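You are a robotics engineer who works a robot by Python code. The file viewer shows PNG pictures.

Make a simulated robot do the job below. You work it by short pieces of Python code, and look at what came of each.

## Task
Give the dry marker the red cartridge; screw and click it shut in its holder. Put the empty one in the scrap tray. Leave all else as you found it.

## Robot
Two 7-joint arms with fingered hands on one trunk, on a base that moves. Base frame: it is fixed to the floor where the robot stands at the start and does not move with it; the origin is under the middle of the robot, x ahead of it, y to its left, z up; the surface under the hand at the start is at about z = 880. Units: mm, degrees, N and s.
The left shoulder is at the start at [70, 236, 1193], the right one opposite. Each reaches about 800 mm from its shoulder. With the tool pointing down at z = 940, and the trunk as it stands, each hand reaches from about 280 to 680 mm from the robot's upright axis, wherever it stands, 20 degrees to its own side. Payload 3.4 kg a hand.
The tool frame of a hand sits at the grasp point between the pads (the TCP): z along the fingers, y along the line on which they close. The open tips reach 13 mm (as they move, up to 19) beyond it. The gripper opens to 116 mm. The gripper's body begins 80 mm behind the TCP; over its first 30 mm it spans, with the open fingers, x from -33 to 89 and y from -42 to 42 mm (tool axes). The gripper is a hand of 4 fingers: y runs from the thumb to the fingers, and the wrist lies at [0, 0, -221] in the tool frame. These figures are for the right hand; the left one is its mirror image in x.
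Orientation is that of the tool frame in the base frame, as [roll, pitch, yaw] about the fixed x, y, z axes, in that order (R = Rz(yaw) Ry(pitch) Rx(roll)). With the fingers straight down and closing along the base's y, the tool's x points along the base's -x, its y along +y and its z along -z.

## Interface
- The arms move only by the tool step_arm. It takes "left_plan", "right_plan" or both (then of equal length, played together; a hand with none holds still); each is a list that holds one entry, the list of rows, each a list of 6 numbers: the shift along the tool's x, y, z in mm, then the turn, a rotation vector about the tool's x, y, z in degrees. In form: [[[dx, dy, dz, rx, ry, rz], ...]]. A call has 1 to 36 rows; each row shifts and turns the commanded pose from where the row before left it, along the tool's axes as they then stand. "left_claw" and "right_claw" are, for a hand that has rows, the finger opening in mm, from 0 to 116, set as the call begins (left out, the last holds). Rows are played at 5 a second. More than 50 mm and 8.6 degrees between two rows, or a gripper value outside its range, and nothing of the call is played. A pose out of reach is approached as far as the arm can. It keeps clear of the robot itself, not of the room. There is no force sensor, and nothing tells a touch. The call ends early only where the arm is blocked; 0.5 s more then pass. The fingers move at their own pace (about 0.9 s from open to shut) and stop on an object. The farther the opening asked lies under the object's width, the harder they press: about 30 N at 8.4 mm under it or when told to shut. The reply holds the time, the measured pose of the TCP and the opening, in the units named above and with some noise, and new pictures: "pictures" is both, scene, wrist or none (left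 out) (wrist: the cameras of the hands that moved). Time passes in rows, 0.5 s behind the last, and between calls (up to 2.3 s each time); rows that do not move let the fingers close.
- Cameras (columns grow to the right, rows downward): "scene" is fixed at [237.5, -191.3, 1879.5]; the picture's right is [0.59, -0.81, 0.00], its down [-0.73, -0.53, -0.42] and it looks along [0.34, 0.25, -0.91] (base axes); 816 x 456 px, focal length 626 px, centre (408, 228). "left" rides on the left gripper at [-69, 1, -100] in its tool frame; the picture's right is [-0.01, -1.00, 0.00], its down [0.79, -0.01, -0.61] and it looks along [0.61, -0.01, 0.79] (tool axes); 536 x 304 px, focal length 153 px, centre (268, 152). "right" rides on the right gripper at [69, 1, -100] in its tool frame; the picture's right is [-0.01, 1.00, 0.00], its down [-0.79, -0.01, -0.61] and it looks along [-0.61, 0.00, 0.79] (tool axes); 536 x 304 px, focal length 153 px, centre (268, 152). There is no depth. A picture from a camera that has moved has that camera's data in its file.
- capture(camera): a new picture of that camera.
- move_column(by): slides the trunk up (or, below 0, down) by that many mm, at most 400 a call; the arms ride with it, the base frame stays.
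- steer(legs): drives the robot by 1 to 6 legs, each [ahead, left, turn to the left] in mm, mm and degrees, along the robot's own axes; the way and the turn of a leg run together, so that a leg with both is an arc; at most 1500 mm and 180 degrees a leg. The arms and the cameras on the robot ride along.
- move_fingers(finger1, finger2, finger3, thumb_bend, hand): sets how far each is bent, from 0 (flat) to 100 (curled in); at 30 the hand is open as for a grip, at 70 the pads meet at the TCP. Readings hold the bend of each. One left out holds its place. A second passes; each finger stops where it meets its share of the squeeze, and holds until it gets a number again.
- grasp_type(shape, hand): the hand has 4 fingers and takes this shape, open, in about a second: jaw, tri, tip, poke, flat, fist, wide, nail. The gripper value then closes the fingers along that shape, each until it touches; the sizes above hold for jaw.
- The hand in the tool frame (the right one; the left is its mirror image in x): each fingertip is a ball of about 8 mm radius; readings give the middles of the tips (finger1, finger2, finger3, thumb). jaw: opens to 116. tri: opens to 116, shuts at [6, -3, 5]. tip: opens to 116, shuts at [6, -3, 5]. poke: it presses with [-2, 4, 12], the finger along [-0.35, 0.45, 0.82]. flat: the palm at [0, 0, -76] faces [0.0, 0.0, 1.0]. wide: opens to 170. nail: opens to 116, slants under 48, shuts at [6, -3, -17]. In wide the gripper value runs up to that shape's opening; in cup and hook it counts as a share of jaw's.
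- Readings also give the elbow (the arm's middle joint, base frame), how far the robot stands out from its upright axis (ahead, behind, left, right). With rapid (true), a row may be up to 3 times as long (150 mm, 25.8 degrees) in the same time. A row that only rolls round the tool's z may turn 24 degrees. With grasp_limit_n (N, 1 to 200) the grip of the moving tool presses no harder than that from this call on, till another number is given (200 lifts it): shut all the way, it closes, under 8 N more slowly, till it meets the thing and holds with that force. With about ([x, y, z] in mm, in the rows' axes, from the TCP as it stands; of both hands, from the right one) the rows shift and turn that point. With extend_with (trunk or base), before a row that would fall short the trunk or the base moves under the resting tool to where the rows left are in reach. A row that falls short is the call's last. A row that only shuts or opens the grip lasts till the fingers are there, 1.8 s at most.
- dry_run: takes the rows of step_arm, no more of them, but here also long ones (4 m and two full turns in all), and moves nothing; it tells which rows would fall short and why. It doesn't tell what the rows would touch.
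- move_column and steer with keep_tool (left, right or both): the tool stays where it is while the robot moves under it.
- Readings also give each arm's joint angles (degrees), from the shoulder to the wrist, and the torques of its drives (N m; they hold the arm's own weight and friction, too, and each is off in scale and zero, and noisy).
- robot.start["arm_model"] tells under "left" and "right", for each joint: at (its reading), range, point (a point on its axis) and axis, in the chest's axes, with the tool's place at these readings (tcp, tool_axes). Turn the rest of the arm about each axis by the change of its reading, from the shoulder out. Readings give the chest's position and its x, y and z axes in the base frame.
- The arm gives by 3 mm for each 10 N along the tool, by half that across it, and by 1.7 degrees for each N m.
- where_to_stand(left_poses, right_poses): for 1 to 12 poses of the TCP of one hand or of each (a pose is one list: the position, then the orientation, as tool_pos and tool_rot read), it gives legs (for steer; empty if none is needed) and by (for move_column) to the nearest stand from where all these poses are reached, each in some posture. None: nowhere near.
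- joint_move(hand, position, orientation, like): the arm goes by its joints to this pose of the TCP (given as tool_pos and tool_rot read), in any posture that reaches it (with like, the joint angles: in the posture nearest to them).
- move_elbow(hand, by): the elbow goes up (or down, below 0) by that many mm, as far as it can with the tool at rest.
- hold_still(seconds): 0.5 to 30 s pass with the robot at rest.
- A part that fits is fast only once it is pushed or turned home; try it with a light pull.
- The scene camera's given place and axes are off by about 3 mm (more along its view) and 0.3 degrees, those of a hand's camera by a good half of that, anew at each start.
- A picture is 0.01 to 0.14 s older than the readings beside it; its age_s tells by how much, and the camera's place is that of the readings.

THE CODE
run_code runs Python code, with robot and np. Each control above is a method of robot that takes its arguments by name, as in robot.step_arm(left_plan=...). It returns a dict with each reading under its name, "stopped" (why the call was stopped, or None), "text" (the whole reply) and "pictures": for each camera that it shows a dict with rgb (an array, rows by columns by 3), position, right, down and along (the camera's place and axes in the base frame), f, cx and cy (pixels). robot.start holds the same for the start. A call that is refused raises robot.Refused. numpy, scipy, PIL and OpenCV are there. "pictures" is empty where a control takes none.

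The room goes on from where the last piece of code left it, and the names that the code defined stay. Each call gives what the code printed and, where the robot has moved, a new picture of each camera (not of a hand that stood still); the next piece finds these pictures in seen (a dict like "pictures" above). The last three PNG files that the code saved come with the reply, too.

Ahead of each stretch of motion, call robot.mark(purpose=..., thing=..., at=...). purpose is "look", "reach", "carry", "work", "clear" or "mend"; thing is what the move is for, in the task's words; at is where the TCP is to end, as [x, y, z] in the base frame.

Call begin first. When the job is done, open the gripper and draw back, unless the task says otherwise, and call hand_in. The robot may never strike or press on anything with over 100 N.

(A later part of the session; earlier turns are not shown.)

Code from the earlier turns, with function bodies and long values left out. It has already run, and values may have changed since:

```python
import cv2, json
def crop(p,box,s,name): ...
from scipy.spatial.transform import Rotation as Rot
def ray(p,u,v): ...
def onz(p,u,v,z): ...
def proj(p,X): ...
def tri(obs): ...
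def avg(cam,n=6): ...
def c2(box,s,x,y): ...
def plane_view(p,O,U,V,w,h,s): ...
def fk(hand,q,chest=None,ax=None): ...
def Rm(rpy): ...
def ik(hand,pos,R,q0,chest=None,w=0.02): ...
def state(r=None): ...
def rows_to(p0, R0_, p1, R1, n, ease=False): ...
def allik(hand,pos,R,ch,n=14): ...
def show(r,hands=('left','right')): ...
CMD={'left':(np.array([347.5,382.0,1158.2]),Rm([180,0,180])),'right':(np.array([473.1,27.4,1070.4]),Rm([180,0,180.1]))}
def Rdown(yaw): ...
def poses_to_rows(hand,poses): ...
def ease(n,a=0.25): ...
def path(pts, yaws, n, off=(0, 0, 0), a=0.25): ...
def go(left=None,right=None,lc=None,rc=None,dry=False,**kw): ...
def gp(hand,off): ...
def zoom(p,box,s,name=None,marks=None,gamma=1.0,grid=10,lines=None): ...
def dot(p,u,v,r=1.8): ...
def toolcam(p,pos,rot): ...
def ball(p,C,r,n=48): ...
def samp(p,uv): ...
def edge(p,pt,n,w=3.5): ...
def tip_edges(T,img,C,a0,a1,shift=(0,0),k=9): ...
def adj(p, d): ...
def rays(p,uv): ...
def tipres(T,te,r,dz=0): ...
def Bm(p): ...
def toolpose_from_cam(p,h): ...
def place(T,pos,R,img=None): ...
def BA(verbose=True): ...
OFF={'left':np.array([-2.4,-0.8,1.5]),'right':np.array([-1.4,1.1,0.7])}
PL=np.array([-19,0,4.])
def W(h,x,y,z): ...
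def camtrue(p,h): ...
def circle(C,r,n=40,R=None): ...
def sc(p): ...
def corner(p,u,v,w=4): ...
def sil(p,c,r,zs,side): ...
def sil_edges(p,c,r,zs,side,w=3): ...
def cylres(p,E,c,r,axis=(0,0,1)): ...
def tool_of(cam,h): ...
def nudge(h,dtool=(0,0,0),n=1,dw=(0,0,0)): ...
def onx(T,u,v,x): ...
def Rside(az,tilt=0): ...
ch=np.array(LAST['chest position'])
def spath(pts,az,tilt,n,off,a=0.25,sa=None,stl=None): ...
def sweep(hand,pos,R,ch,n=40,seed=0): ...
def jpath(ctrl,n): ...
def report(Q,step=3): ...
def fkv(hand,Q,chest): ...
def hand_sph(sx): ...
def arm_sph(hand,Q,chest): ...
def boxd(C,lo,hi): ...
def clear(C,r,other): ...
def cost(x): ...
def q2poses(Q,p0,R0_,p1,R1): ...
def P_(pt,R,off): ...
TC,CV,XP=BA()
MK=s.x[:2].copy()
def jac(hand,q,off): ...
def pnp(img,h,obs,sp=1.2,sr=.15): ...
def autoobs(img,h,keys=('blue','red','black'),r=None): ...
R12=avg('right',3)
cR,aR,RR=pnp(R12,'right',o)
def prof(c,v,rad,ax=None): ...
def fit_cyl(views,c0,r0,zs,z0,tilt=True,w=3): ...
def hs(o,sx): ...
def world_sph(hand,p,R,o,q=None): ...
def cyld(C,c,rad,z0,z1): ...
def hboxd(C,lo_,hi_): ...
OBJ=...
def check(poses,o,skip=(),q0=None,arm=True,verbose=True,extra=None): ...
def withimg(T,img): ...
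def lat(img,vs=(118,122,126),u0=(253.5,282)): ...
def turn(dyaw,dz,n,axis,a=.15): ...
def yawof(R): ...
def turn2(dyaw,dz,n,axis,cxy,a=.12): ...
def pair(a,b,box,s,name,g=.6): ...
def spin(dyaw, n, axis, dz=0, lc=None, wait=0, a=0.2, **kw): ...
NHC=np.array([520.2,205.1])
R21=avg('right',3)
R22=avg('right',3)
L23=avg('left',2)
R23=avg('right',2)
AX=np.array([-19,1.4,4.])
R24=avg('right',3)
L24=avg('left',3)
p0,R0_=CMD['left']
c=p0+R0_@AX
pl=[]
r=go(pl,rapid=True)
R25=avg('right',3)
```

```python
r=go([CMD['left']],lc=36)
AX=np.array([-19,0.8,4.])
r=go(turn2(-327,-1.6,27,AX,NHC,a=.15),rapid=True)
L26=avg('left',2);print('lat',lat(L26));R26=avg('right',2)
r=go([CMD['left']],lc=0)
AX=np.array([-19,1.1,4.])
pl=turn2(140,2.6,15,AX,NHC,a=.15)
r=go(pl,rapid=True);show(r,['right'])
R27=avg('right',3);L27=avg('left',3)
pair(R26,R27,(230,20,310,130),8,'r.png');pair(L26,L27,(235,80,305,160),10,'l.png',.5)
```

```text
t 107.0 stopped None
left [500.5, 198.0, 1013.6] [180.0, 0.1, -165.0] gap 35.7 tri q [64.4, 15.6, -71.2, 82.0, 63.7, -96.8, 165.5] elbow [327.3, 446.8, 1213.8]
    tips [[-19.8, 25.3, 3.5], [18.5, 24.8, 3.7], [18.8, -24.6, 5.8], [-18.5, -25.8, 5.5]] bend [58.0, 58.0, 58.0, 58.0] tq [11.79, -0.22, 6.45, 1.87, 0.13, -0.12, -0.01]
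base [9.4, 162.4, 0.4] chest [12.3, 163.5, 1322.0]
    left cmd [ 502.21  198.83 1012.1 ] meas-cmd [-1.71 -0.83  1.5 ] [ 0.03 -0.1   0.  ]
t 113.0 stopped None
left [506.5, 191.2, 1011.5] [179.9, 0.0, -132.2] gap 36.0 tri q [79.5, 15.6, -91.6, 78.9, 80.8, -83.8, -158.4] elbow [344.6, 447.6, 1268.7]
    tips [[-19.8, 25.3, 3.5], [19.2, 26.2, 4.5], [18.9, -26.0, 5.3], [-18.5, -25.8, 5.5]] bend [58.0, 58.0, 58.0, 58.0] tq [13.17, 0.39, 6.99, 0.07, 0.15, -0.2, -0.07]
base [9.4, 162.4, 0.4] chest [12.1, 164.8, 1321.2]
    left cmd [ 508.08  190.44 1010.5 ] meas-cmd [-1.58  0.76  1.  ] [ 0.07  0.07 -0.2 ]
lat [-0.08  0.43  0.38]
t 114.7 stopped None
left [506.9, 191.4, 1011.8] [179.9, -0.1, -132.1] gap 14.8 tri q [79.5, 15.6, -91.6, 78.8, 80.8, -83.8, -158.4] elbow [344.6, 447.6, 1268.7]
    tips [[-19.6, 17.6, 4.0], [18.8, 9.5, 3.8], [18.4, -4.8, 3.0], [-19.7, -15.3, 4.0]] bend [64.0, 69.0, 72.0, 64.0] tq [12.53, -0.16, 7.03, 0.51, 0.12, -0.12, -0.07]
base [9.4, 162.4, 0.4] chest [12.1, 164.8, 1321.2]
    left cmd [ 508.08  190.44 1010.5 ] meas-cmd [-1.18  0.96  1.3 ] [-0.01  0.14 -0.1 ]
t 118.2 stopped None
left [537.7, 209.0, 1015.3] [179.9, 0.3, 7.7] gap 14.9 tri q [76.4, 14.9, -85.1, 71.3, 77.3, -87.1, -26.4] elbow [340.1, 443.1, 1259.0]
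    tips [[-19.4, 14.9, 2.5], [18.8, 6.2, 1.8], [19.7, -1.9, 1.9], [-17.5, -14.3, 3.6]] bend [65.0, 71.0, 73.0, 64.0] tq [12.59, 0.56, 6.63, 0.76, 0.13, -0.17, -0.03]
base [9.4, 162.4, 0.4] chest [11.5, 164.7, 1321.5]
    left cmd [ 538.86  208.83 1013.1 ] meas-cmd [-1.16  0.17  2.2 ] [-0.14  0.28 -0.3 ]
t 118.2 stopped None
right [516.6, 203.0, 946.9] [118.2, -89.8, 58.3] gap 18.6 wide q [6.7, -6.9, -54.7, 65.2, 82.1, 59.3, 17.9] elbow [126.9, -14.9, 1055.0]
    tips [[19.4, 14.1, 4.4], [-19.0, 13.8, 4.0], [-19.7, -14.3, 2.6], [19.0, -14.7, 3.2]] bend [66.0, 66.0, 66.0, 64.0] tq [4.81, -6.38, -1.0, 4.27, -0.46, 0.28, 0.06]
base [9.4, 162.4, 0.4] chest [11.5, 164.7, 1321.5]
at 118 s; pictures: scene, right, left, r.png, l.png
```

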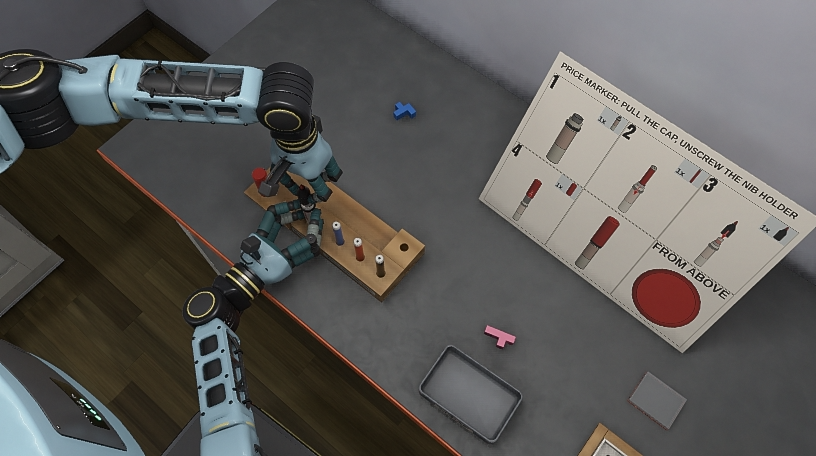

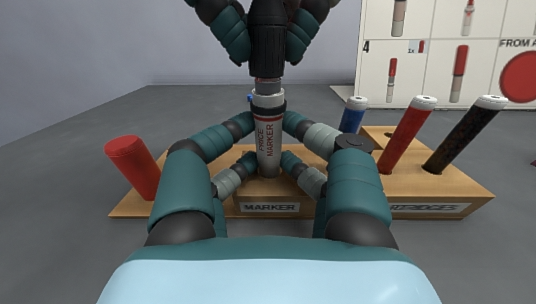

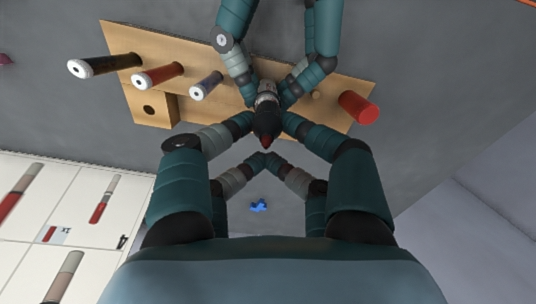

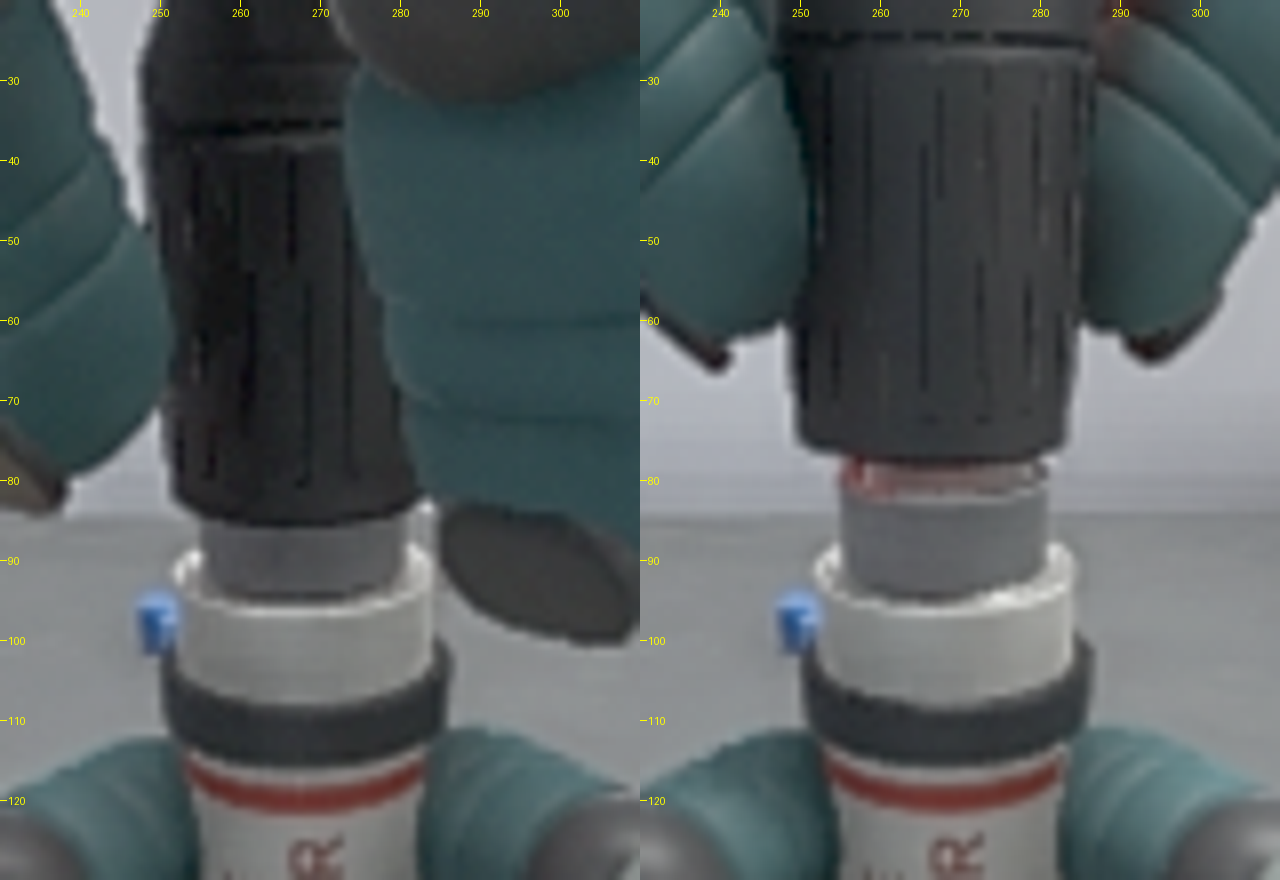

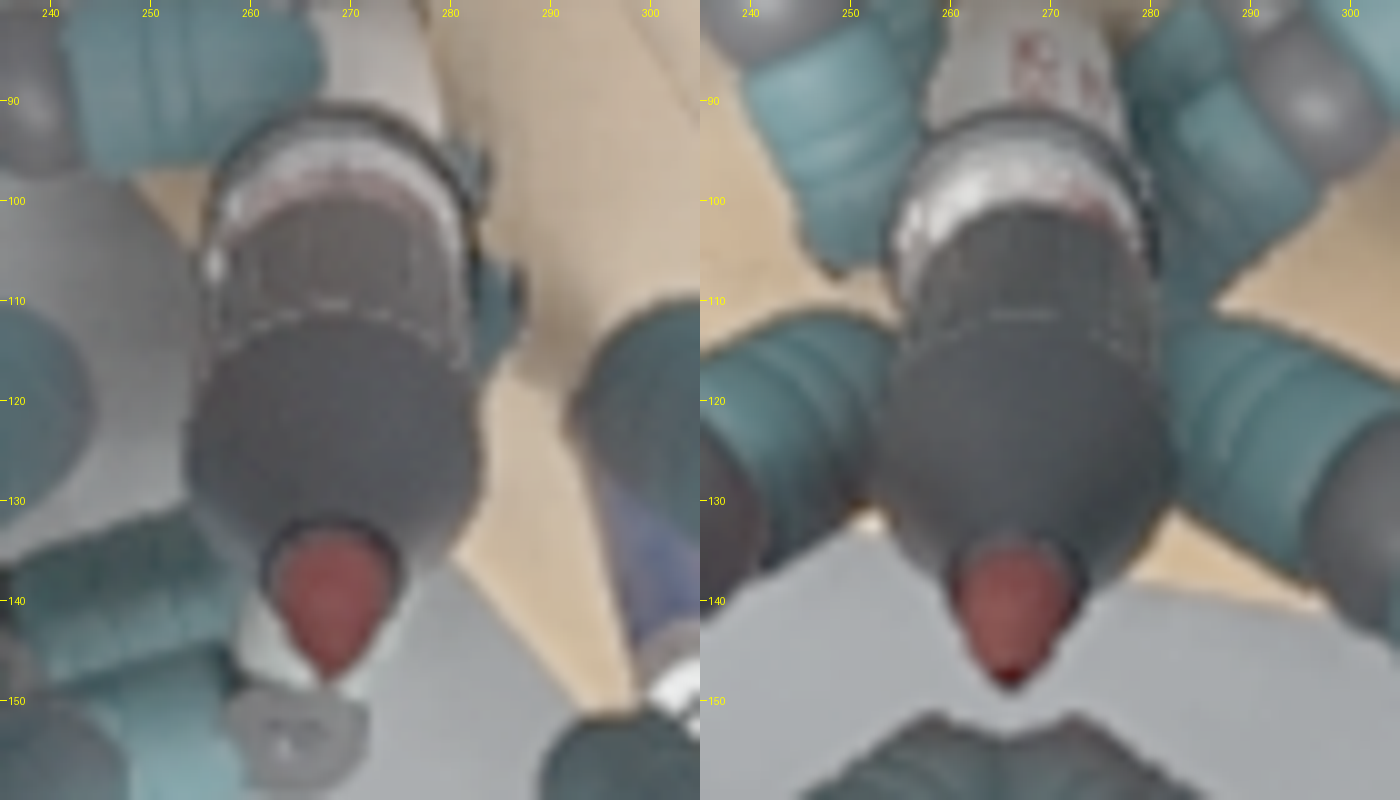

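```python
NIBFREE=(CMD['left'][0].copy(),CMD['left'][1].copy())
OFF['left']=np.array([-1.5,0.3,1.2])
PEG1=XP['peg1'][:2]
for y in range(-130,200,15):
    R=Rdown(y);ps=[(W('left',*PEG1,z)-R@PL,R) for z in(899,915,930,950,980,1010)]
    res,_=check(ps,30,arm=False,verbose=False);print(y,{k:round(min(v)) for k,v in res.items() if k in('H','cap','marker','block')},end=' | ')
print()
robot.mark(purpose='work',thing="lift the nib holder off",at=[538,209,1048])
p0,R_=CMD['left'];r=go([(p0+np.array([0,0,32.])*s,R_) for s in ease(6)])
R28=avg('right',4);L28=avg('left',3);S28=sc(avg('scene',3))
zoom(R28,(215,0,325,130),8,'r.png',gamma=.7);zoom(L28,(225,60,315,160),10,'l.png',gamma=.6)
```

```text
-130 {'H': -13, 'cap': 16, 'marker': -7, 'block': -10} | -115 {'H': -17, 'cap': 24, 'marker': -3, 'block': -10} | -100 {'H': -19, 'cap': 30, 'marker': -5, 'block': -10} | -85 {'H': -16, 'cap': 30, 'marker': -4, 'block': -10} | -70 {'H': -18, 'cap': 24, 'marker': -4, 'block': -10} | -55 {'H': -15, 'cap': 16, 'marker': -9, 'block': -10} | -40 {'H': -17, 'cap': 5, 'marker': -13, 'block': -10} | -25 {'H': -15, 'cap': -6, 'marker': -1, 'block': -10} | -10 {'H': -13, 'cap': -13, 'marker': 1, 'block': -3} | 5 {'H': -9, 'cap': -13, 'marker': 1, 'block': 1} | 20 {'H': 1, 'cap': -7, 'marker': 9, 'block': 3} | 35 {'H': 12, 'cap': -13, 'marker': 19, 'block': 7} | 50 {'H': 15, 'cap': -12, 'marker': 11, 'block': 12} | 65 {'H': 16, 'cap': -10, 'marker': -5, 'block': 19} | 80 {'H': 9, 'cap': -2, 'marker': -17, 'block': 26} | 95 {'H': -3, 'cap': -2, 'marker': -17, 'block': 25} | 110 {'H': -12, 'cap': -10, 'marker': -3, 'block': 18} | 125 {'H': -15, 'cap': -11, 'marker': 12, 'block': 11} | 140 {'H': -17, 'cap': -13, 'marker': 18, 'block': 6} | 155 {'H': -17, 'cap': -6, 'marker': 8, 'block': 2} | 170 {'H':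 -20, 'cap': -13, 'marker': 1, 'block': 0} | 185 {'H': -16, 'cap': -13, 'marker': 1, 'block': -4} | 
t 119.9 stopped None
left [536.9, 210.5, 1045.6] [179.9, 0.4, 7.6] gap 14.9 tri q [78.8, 15.6, -83.1, 73.1, 78.8, -90.5, -25.8] elbow [346.5, 450.6, 1269.7]
    tips [[-19.4, 14.9, 2.5], [18.8, 6.2, 1.8], [19.7, -1.9, 1.9], [-17.5, -14.3, 3.6]] bend [66.0, 71.0, 73.0, 64.0] tq [13.64, 0.48, 6.84, 0.9, 0.21, -0.22, -0.06]
base [9.4, 162.4, 0.4] chest [11.5, 164.7, 1321.5]
    left cmd [ 538.86  208.83 1045.1 ] meas-cmd [-1.96  1.67  0.5 ] [-0.15  0.38 -0.4 ]
at 120 s; pictures: scene, left, r.png, l.png
```

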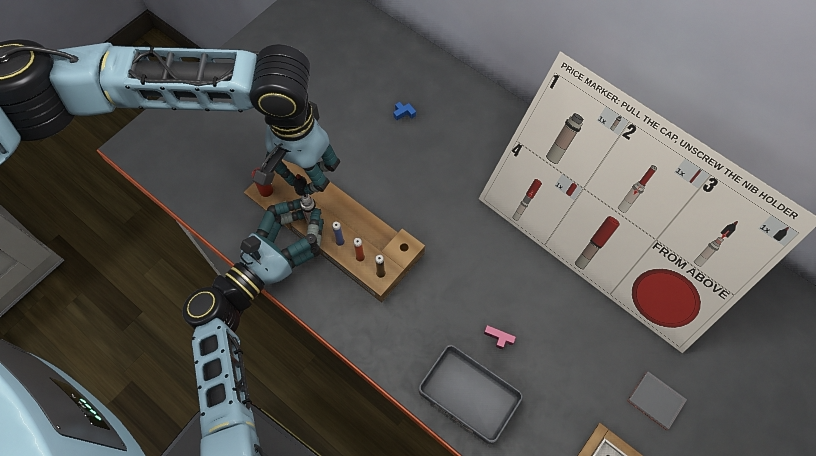

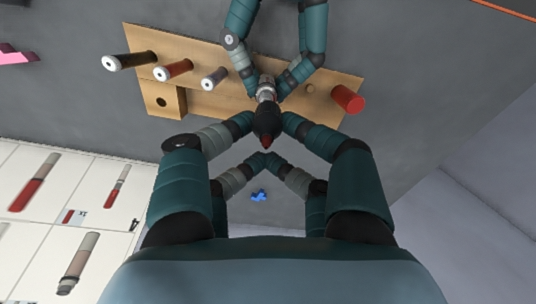

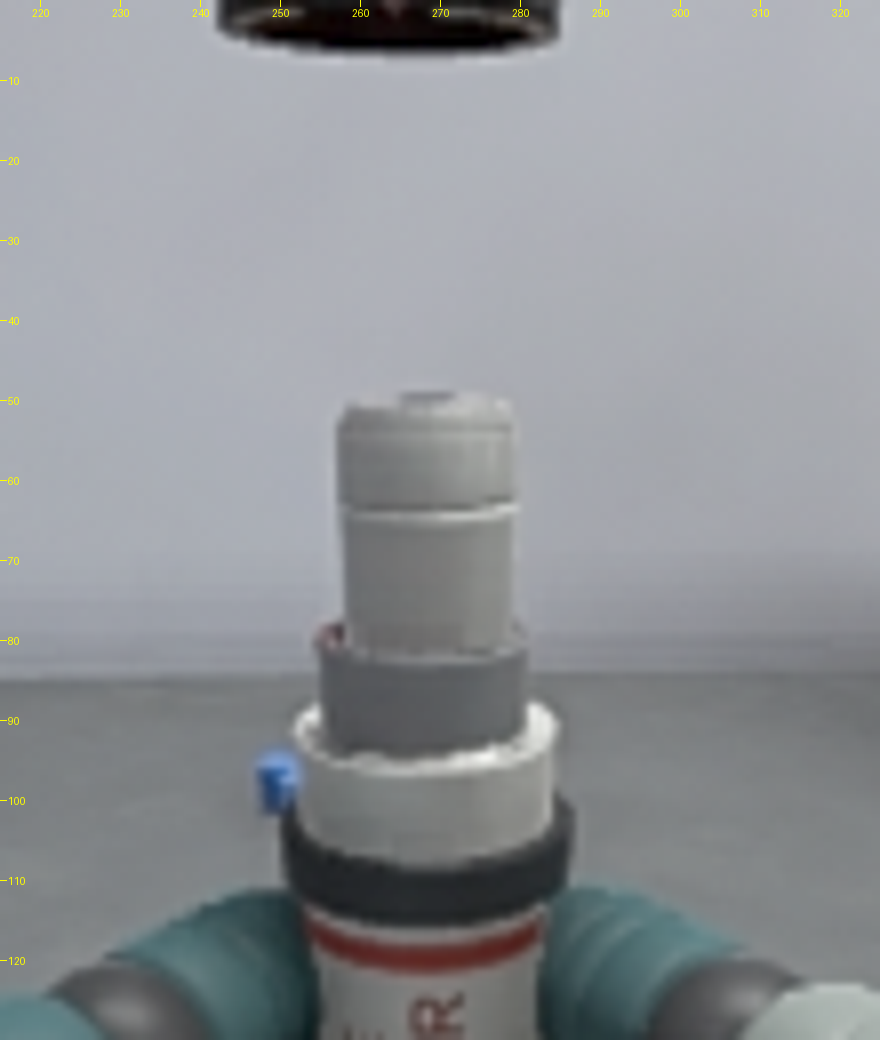

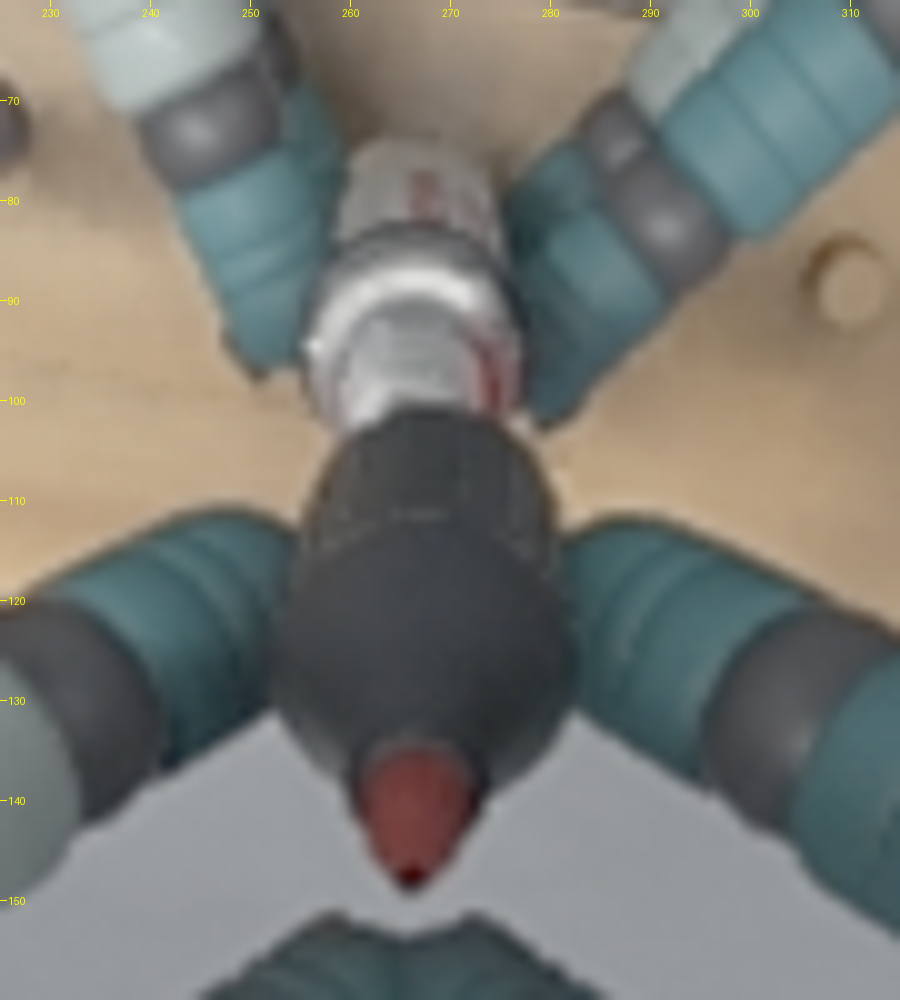

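```python
def locR(img):
    o={'blue':dot(img,358.5,98,2.2),'red':dot(img,425.5,97.6,2.4),'black':dot(img,491.5,97.2,2.6)}
    o['cFL']=corner(img,108.5,215.8,3);o['FR']=corner(img,493.5,196,3)
    return o
cR0=cR   # fitted for R12
def shift(a,b,boxes=((100,195,150,222),(400,90,500,125),(440,180,500,222),(350,92,370,110))):
    out=[]
    for x0,y0,x1,y1 in boxes:
        A=a['rgb'].astype(np.float32).mean(2);B=b['rgb'].astype(np.float32).mean(2)
        Wm=np.eye(2,3,dtype=np.float32);Wm[0,2]=x0;Wm[1,2]=y0
        try:
            cc,Wm=cv2.findTransformECC(A[y0:y1,x0:x1].copy(),B,Wm,cv2.MOTION_TRANSLATION,(3,100,1e-6),None,3);out.append([Wm[0,2]-x0,Wm[1,2]-y0])
        except Exception as e: out.append([np.nan,np.nan])
    return np.round(out,2)
print(shift(R12,R27).tolist(),shift(R12,R28).tolist())
cR=withimg(cR0,R28)
for n,v,rad in(('ring bottom',115.3,12),('neck top',95.0,11),('boss top',81.7,7.7),('cart top',51,5),('nib base in R27',77.6,9.7)): print(n,round(prof(cR,v,rad,[518.8,205]),1))
best=[]
for x in range(555,590,5):
    for y in range(265,345,5):
        for yw in(-40,-25,-10,8,25):
            R=Rdown(yw);ps=[(W('left',x,y,z)-R@PL,R) for z in(899.5,920,950)]
            res,_=check(ps,34,arm=False,verbose=False);m=min(min(res[k]) for k in('H','cap','marker','block'))
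            wr=np.linalg.norm(ps[0][0]+[0,0,221]-np.array([80,400,1321.]));best.append((round(m,1),x,y,yw,round(wr)))
print(sorted([b for b in best if b[4]<556],reverse=True)[:12])
```

```text
[[-0.6000000238418579, 0.11999999731779099], [-0.20999999344348907, -0.07999999821186066], [-0.27000001072883606, 0.10999999940395355], [-0.20999999344348907, -0.10000000149011612]] [[-0.5899999737739563, 0.12999999523162842], [-0.23999999463558197, 0.0], [-0.25999999046325684, 0.1899999976158142], [-0.30000001192092896, -0.029999999329447746]]
ring bottom 975.7
neck top 988.0
boss top 994.5
cart top 1009.2
nib base in R27 997.1
[(np.float64(32.7), 575, 340, 25, 553), (np.float64(31.9), 575, 335, 8, 555), (np.float64(30.9), 575, 340, 8, 555), (np.float64(30.2), 570, 305, -25, 555), (np.float64(29.3), 570, 340, 25, 548), (np.float64(29.2), 575, 335, 25, 553), (np.float64(28.8), 570, 315, -10, 554), (np.float64(28.7), 570, 330, 8, 551), (np.float64(27.5), 565, 305, -25, 551), (np.float64(27.4), 570, 310, -10, 555), (np.float64(27.1), 570, 335, 8, 551), (np.float64(27.1), 570, 310, -25, 555)]
at 120 s; pictures: none, as the robot has not moved
```

```python
OBJ['marker']=lambda C:np.minimum(cyld(C,MK,12,885,989),cyld(C,MK,8,980,1010))
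NP=np.array([570.,305.])
robot.mark(purpose='carry',thing="the nib holder, to stand on the board",at=[587,297,901])
g=gp('left',PL);zp=900.0-4
pl=path([g,W('left',548,258,1030),W('left',568,300,975),[*W('left',*NP,0)[:2],930],[*W('left',*NP,0)[:2],zp+6]],(8,-25),13,PL,a=.3)
pl+=[(pl[-1][0]-[0,0,d],pl[-1][1]) for d in(3,5,6)]
check(pl,14,extra=np.array([[-19,1,10,11]]));go(pl,dry=True)
r=go(pl)
L29=avg('left',3);S29=sc(avg('scene',3));R29=avg('right',3)
zoom(L29,(170,30,400,200),5,'l.png',gamma=.7);zoom(R29,(130,80,260,190),9,'r.png',gamma=.7);zoom(S29,(240,120,360,230),8,'s.png',gamma=.7)
```

```text
{'ik_err': (-0.0, 9), 'H': (36.5, 10), 'blue': (66.7, 0), 'red': (100.4, 0), 'black': (138.9, 0), 'cap': (24.0, 12), 'marker': (15.1, 0), 'block': (31.0, 15), 'plate': (-4.3, 15), 'table': (1.2, 15)} q end [ 68.  14. -88.  46.  76. -73. -81.]
left_plan 16 max step 21.8 3.3
every row is in reach
left fingertips at the last pose, as now bent (base frame): [[564.0, 291.0, 898.0], [601.0, 282.0, 899.0], [605.0, 291.0, 899.0], [577.0, 317.0, 898.0]]
t 123.4 stopped None
left [588.5, 298.1, 902.4] [-179.9, 0.0, -24.9] gap 14.9 tri q [68.0, 13.1, -87.6, 46.0, 75.9, -73.2, -80.6] elbow [333.3, 436.4, 1219.9]
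    tips [[-19.4, 14.9, 2.5], [18.8, 6.2, 1.8], [19.7, -1.9, 1.9], [-17.5, -14.3, 3.6]] bend [66.0, 71.0, 73.0, 64.0] tq [12.06, -0.23, 4.49, 0.32, 0.06, 0.03, -0.09]
base [9.4, 162.4, 0.4] chest [11.1, 164.7, 1321.6]
    left cmd [588.72 296.67 900.  ] meas-cmd [-0.22  1.43  2.4 ] [ 0.09 -0.04  0.1 ]
at 123 s; pictures: scene, right, left, l.png, r.png, s.png
```

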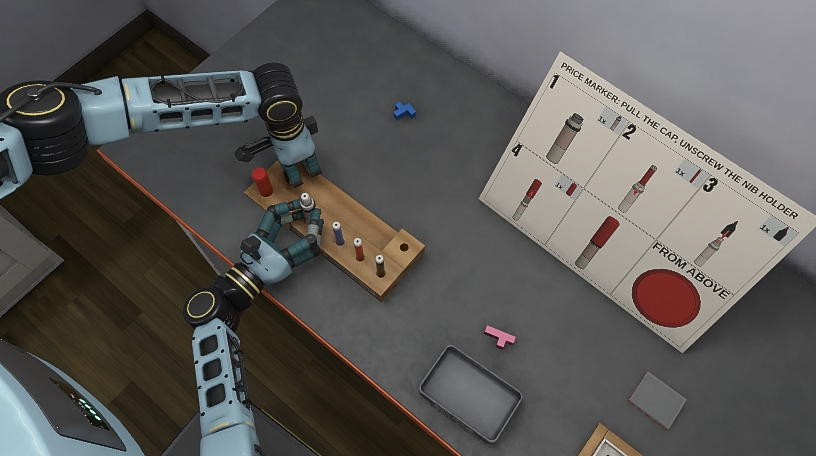

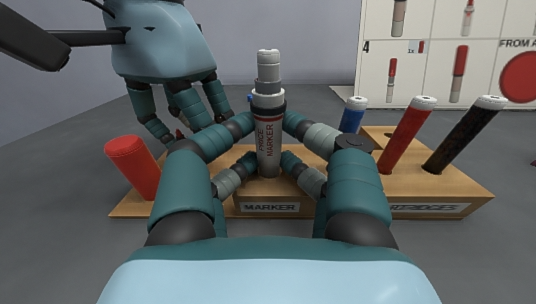

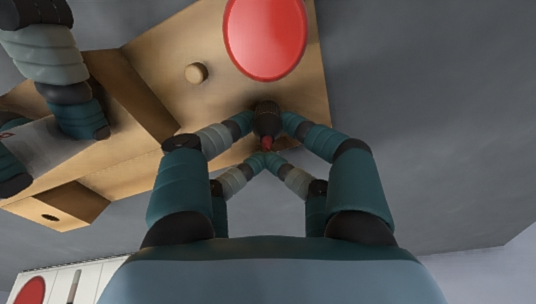

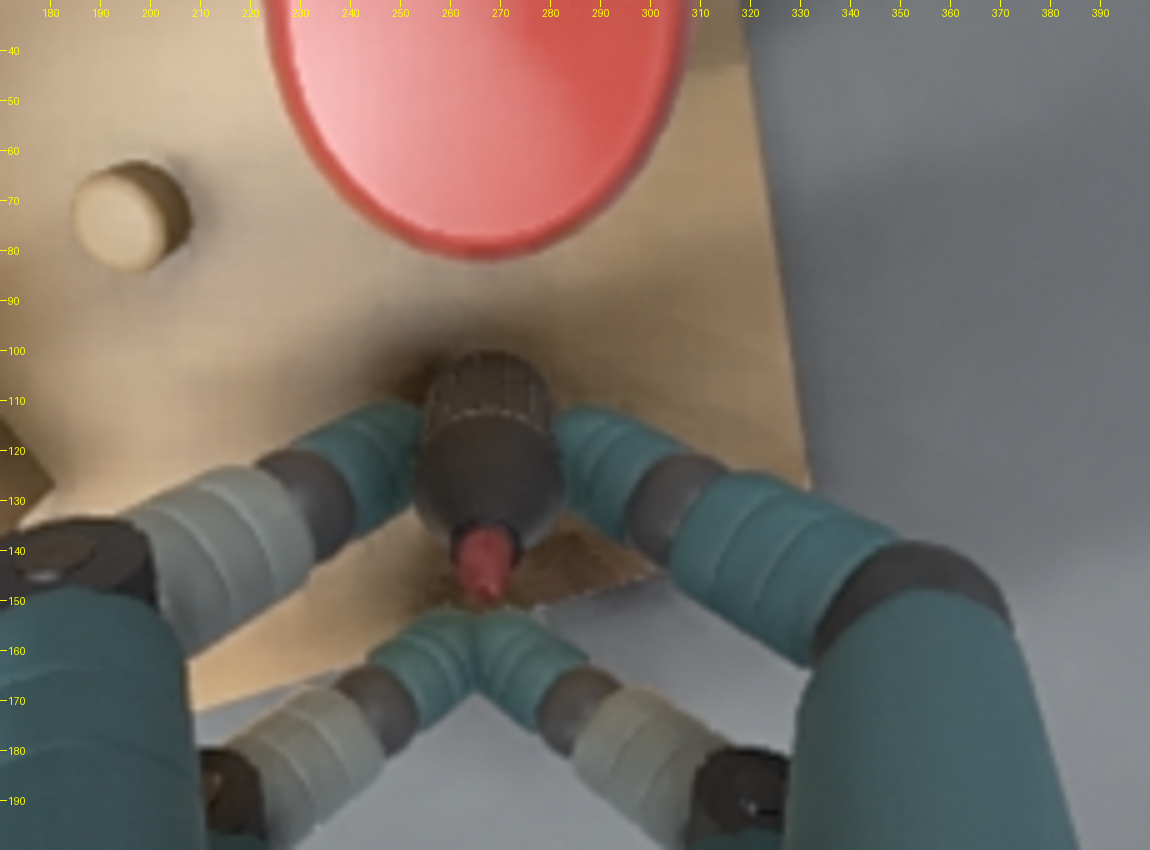

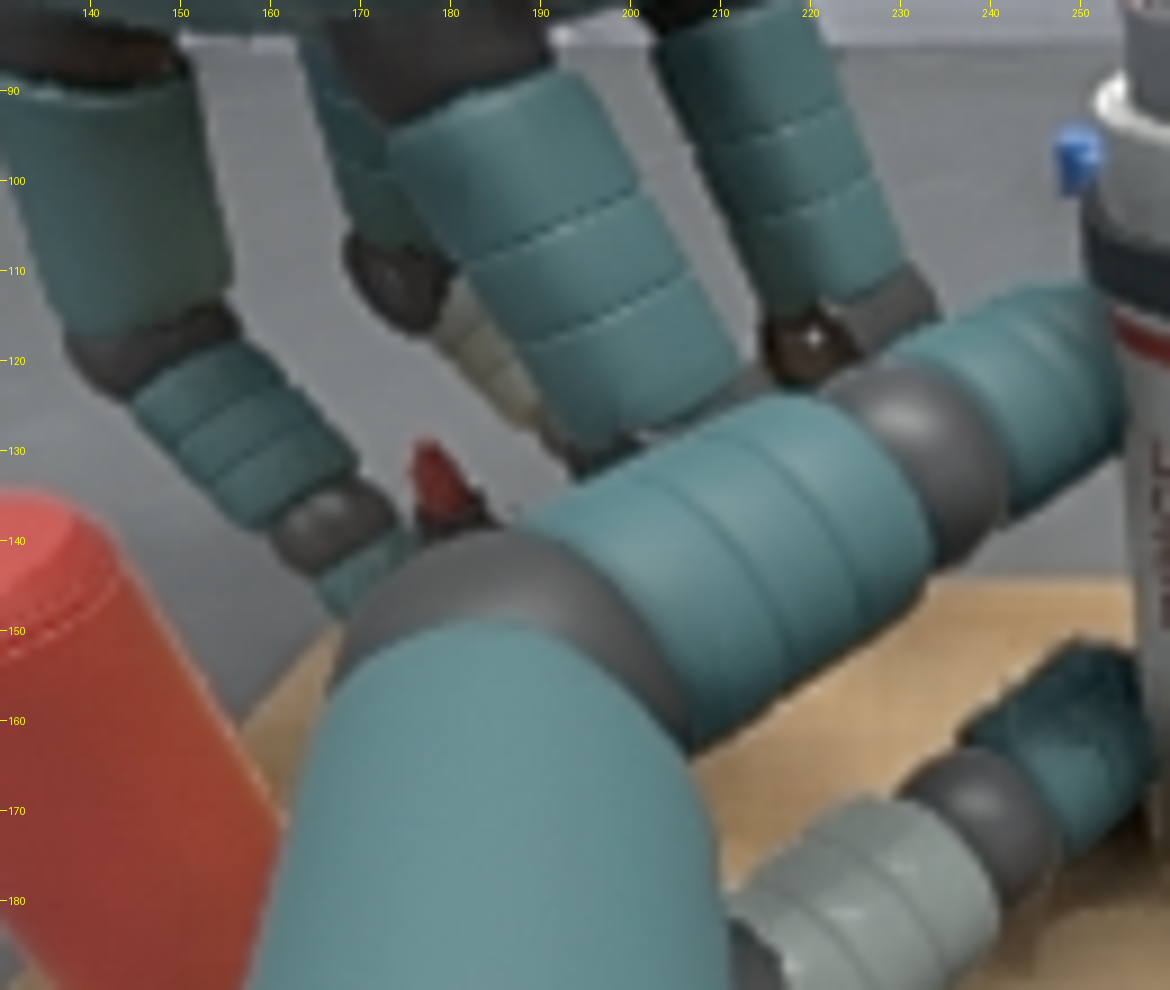

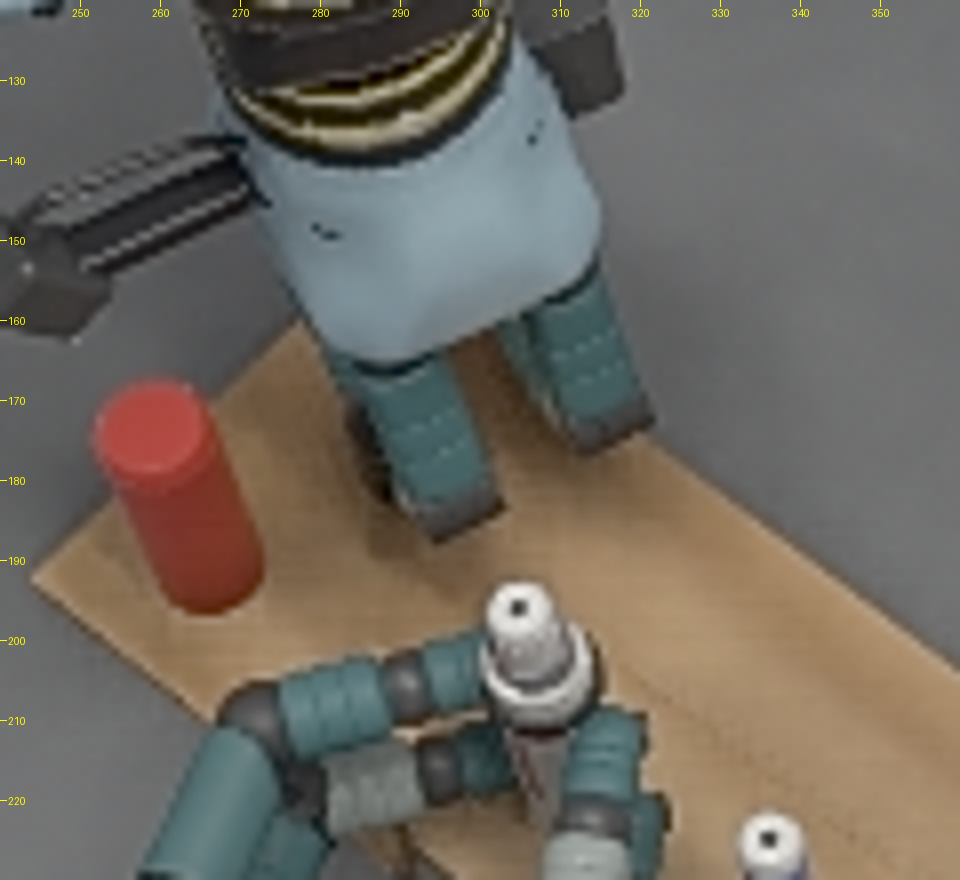

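```python
NIBPARK=(CMD['left'][0].copy(),CMD['left'][1].copy())
robot.mark(purpose='clear',thing="the nib holder on the board",at=[588,298,902])
r=go([CMD['left']],lc=36)
L30=avg('left',3);S30=sc(avg('scene',4));R30=avg('right',4)
pair(L29,L30,(235,80,305,160),10,'l.png',.5)
cR=withimg(cR0,R30)
print('old cartridge top',tri([(S30,*dot(S30,304.8,195.9)),(cR,268.3,49.8)]))
zoom(S30,(400,330,540,456),8,'s.png',gamma=.7)
for uvS,uvR in [((451,346),(253,103)),((522,397),(179,103)),((494,442),(160,44)),((418,389),(254,44))]:
    print(tri([(S30,*uvS),(CV['R1'],*uvR)]))
```

```text
t 124.6 stopped None
left [589.1, 297.5, 901.8] [-179.9, -0.1, -24.9] gap 36.8 tri q [67.8, 13.3, -87.7, 46.3, 75.8, -73.0, -80.3] elbow [330.8, 435.1, 1219.6]
    tips [[-19.1, 26.3, 4.7], [19.5, 25.0, 4.9], [18.7, -24.7, 3.7], [-17.3, -25.8, 3.8]] bend [58.0, 58.0, 58.0, 57.0] tq [13.9, 0.7, 4.87, 0.85, 0.12, -0.15, -0.03]
base [9.4, 162.4, 0.4] chest [11.6, 164.8, 1321.5]
    left cmd [588.72 296.67 900.  ] meas-cmd [0.38 0.83 1.8 ] [ 0.05 -0.13  0.1 ]
old cartridge top (array([ 518.36,  205.65, 1009.37]), [array([-0.04, -0.04]), array([0.13, 0.08])])
(array([ 481.34, -104.9 ,  909.14]), [array([ 0.06, -0.45]), array([-0.19, -0.36])])
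(array([ 477.89, -236.33,  916.61]), [array([ 0.14, -0.33]), array([-0.12, -0.3 ])])
(array([ 395.61, -236.54,  911.6 ]), [array([-1.7 ,  1.59]), array([0.21, 2.7 ])])
(array([396.19, -99.44, 896.37]), [array([-1.46,  0.53]), array([-0.81,  1.55])])
at 125 s; pictures: scene, right, left, l.png, s.png
```

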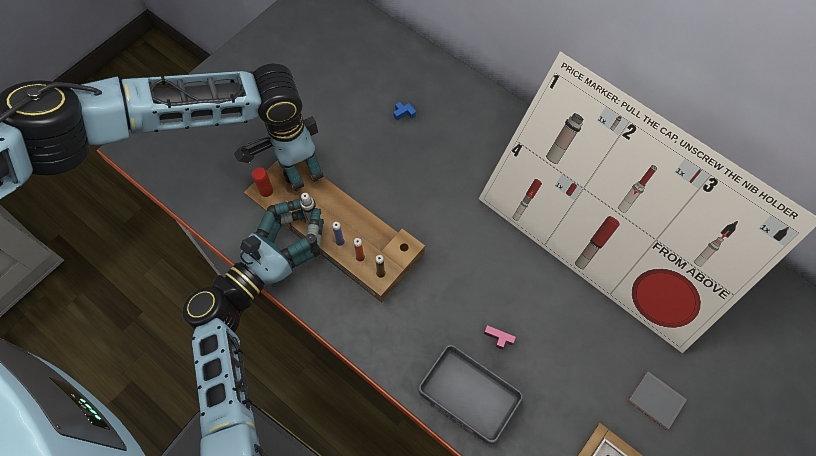

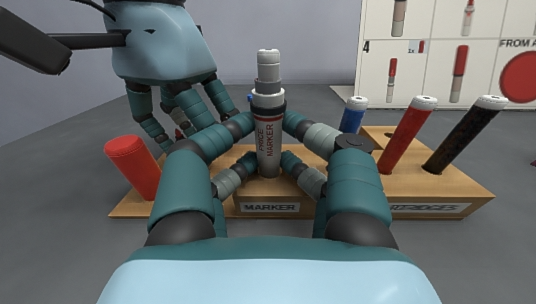

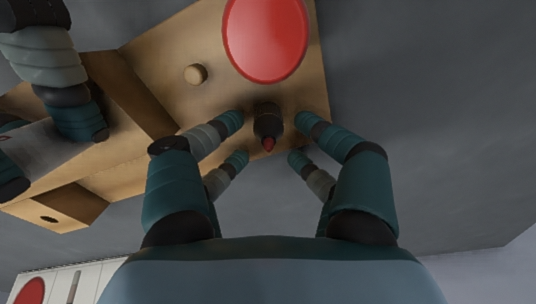

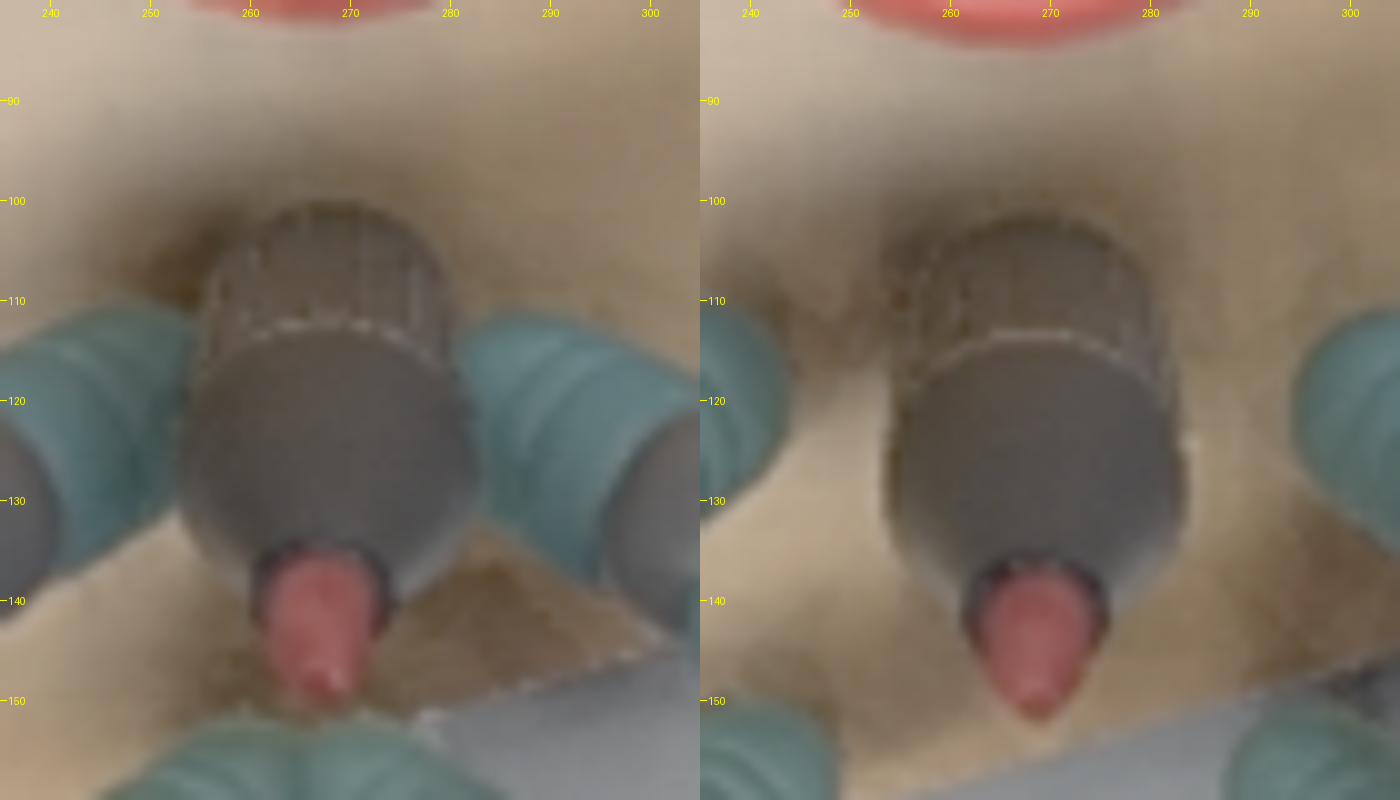

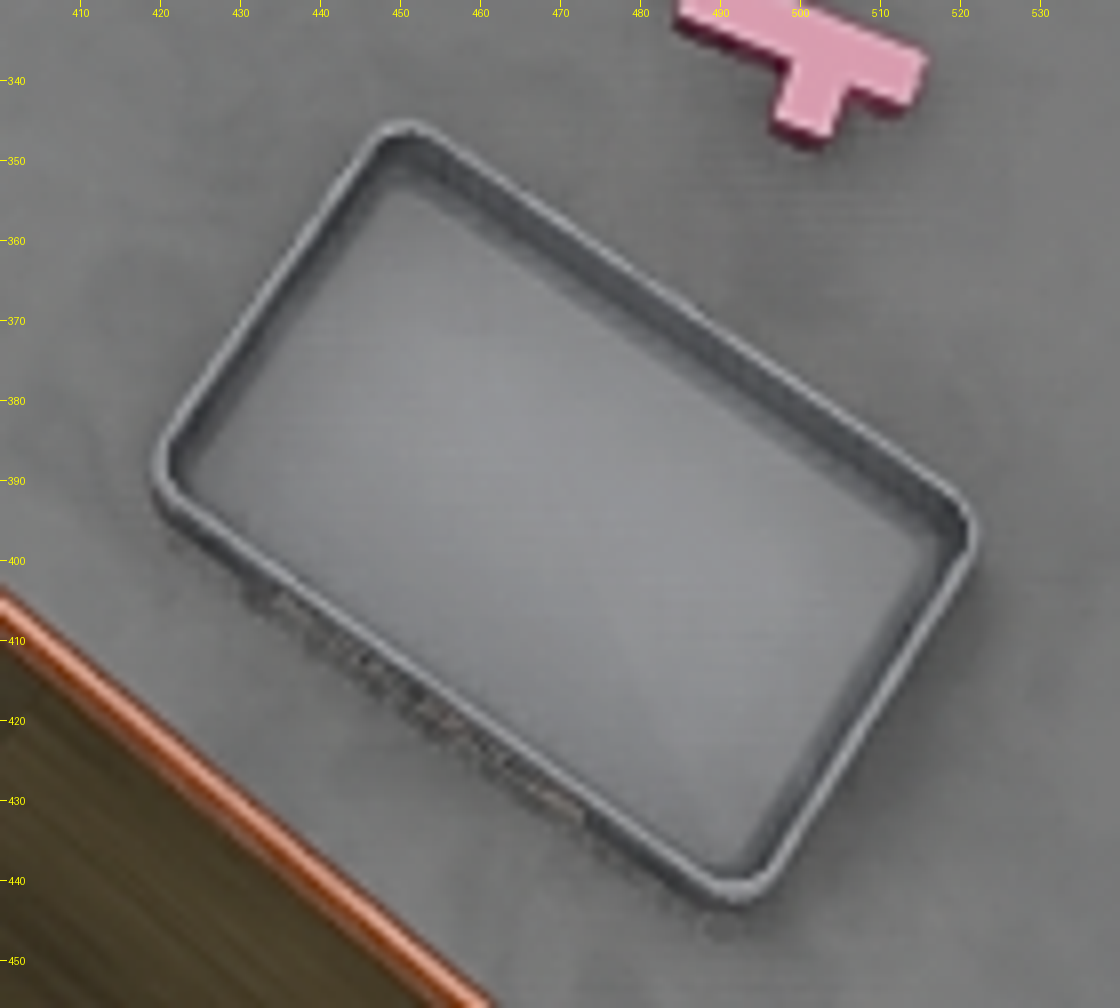

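```python
OBJ['nib']=lambda C:np.minimum(cyld(C,NP,10.5,884,911),cyld(C,NP,4.5,884,935))
def trayd(C):
    w=[boxd(C,[392,-102,879],[485,-97,911]),boxd(C,[390,-242,879],[483,-236,911]),boxd(C,[390,-242,879],[397,-97,911]),boxd(C,[477,-242,879],[485,-97,911])]
    return np.min(w,0)
OBJ['tray']=trayd
OC=np.array([518.4,205.6])
g=gp('left',PL)
pl=path([g,g+[0,0,40]],(-25,-25),4,PL)[:-1]
pl+=path([pl[-1][0]+pl[-1][1]@PL,g+[-3,-8,90],W('left',548,260,1030),W('left',522,212,1036),W('left',*OC,1020),W('left',*OC,1004)],(-25,-90),15,PL,a=.2)
res,q1=check(pl,30);go(pl,dry=True)
gO=pl[-1][0]+pl[-1][1]@PL
up=path([gO,gO+[0,0,98]],(-90,-90),9,PL)
CART=np.array([[-19,0,z,7] for z in(20,45,70,90)],float)
for az,tl in((-85,30),(-80,30),(-90,30),(-85,25)):
    Rt=Rside(az,tl);foot=np.array([441+ (8 if az>-88 else 0),-212,889]);pin=foot-Rt[:,2]*92
    car=spath([gO+[0,0,98],W('left',500,130,1100),W('left',455,-40,1035),W('left',*(pin+[0,12,35])),W('left',*pin)],(-90,az),(90,tl),20,PL,a=.2,stl=lambda s:min(1,s/.8))
    print(az,tl,pin.round(0));res,q2=check(up+car,8,q0=q1,extra=CART,skip=('marker',));print(np.round(res['H']),fk('left',q2,ch)[2][3],fk('left',q2,ch)[2][5])
    if az==-85 and tl==30: go([pl[8],pl[-1]]+up[-1:]+car,dry=True)
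```

```text
{'ik_err': (-0.0, 1), 'H': (18.3, 17), 'blue': (23.2, 17), 'red': (57.6, 17), 'black': (99.6, 17), 'cap': (28.6, 4), 'marker': (3.7, 17), 'block': (33.4, 0), 'plate': (10.4, 0), 'table': (15.9, 0), 'nib': (3.0, 0), 'tray': (271.0, 17)} q end [  78.   14.  -89.   74.   79.  -85. -119.]
left_plan 18 max step 19.7 5.1
every row is in reach
left fingertips at the last pose, as now bent (base frame): [[492.0, 206.0, 1003.0], [493.0, 168.0, 1003.0], [543.0, 168.0, 1004.0], [544.0, 205.0, 1004.0]]
-85 30 [ 442. -133.  935.]
{'ik_err': (-0.0, 26), 'H': (-2.0, 2), 'blue': (23.2, 0), 'red': (28.8, 13), 'black': (29.5, 15), 'cap': (98.7, 0), 'block': (1.6, 0), 'plate': (32.1, 0), 'table': (6.0, 28), 'nib': (95.3, 0), 'tray': (21.5, 28)} q end [  46.  -15.  -75.   47.   87.  -29. -145.]
[ -2.  -1.  -2.  -1.  -0.   9.  20.  30.  35.  33.  33.  39.  49.  67.  89. 113. 116. 105.  98.  96.  99.  99.  78.  57.  50.  47.  44.  42.  41.] [ 268.66  300.59 1145.48] [ 425.86   52.35 1064.18]
left_plan 23 max step 111.4 40.1
every row is in reach
left fingertips at the last pose, as now bent (base frame): [[416.0, -136.0, 935.0], [419.0, -155.0, 968.0], [469.0, -149.0, 968.0], [468.0, -131.0, 936.0]]
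-80 30 [ 435. -134.  935.]
{'ik_err': (-0.0, 27), 'H': (-2.0, 2), 'blue': (23.2, 0), 'red': (28.7, 13), 'black': (28.8, 15), 'cap': (98.7, 0), 'block': (1.6, 0), 'plate': (32.1, 0), 'table': (6.0, 28), 'nib': (95.3, 0), 'tray': (21.9, 28)} q end [  47.  -12.  -83.   54.   75.  -22. -124.]
[ -2.  -1.  -2.  -1.  -0.   9.  20.  30.  35.  33.  33.  39.  50.  67.  89. 113. 114. 104.  97.  95.  98.  99.  79.  59.  53.  50.  47.  45.  44.] [ 273.71  313.6  1144.25] [ 402.91   49.33 1064.19]
-90 30 [ 441. -132.  935.]
{'ik_err': (-0.0, 26), 'H': (-2.0, 2), 'blue': (23.2, 0), 'red': (28.9, 13), 'black': (30.0, 15), 'cap': (98.7, 0), 'block': (1.6, 0), 'plate': (32.1, 0), 'table': (6.0, 28), 'nib': (95.3, 0), 'tray': (22.2, 28)} q end [  46.  -18.  -71.   41.   93.  -35. -157.]
[ -2.  -1.  -2.  -1.  -0.   9.  20.  30.  35.  33.  33.  39.  49.  67.  89. 112. 117. 107. 100.  98. 101.  98.  77.  56.  49.  46.  43.  42.  42.] [ 267.26  288.22 1151.4 ] [ 440.98   53.37 1064.18]
-85 25 [ 442. -129.  928.]
{'ik_err': (-0.0, 23), 'H': (-2.0, 2), 'blue': (23.2, 0), 'red': (29.3, 13), 'black': (31.3, 14), 'cap': (98.7, 0), 'block': (1.6, 0), 'plate': (32.1, 0), 'table': (5.5, 28), 'nib': (95.3, 0), 'tray': (16.2, 28)} q end [  41.  -14.  -69.   46.   94.  -29. -160.]
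[ -2.  -1.  -2.  -1.  -0.   9.  20.  30.  35.  33.  33.  39.  50.  69.  92. 116. 111. 100.  93.  91.  95.  87.  63.  39.  30.  26.  24.  23.  24.] [ 255.5   303.56 1130.78] [ 424.61   66.56 1040.38]
at 125 s; pictures: scene
```

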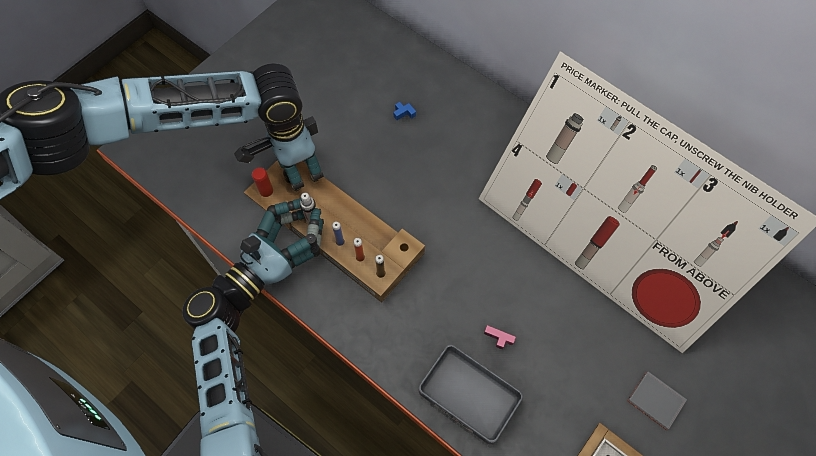

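```python
robot.mark(purpose='reach',thing="the empty cartridge",at=[518,187,1008])
r=go(pl)
L31=avg('left',3);R31=avg('right',3);S31=sc(avg('scene',3))
T=withimg(TC['left'],L31)
zoom(L31,(225,80,315,160),12,'l.png',gamma=.7);zoom(R31,(200,0,340,130),7,'r.png',gamma=.7)
uv=dot(L31,267.5,122,3.5);print(uv,onz(T,*uv,r['left_tool_pos'][2]-1009.3),onz(T,*uv,CMD['left'][0][2]+1.2-1009.3))
```

```text
t 128.7 stopped None
left [518.4, 186.3, 1008.7] [179.8, 0.0, -90.3] gap 37.5 tri q [77.4, 13.1, -89.1, 73.8, 78.7, -84.7, -119.2] elbow [341.9, 434.6, 1264.6]
    tips [[-19.1, 26.3, 4.7], [19.2, 26.1, 5.3], [19.2, -26.4, 3.9], [-17.3, -25.8, 3.8]] bend [58.0, 58.0, 58.0, 57.0] tq [12.33, -0.32, 6.56, 0.88, 0.03, -0.11, -0.08]
base [9.4, 162.4, 0.4] chest [12.2, 164.9, 1324.9]
    left cmd [ 519.9  186.3 1006.8] meas-cmd [-1.5  0.   1.9] [ 0.   0.2 -0.3]
(np.float64(269.6), np.float64(123.78)) [-18.6   -0.45  -0.6 ] [-18.96  -0.43  -1.3 ]
at 129 s; pictures: scene, right, left, l.png, r.png
```

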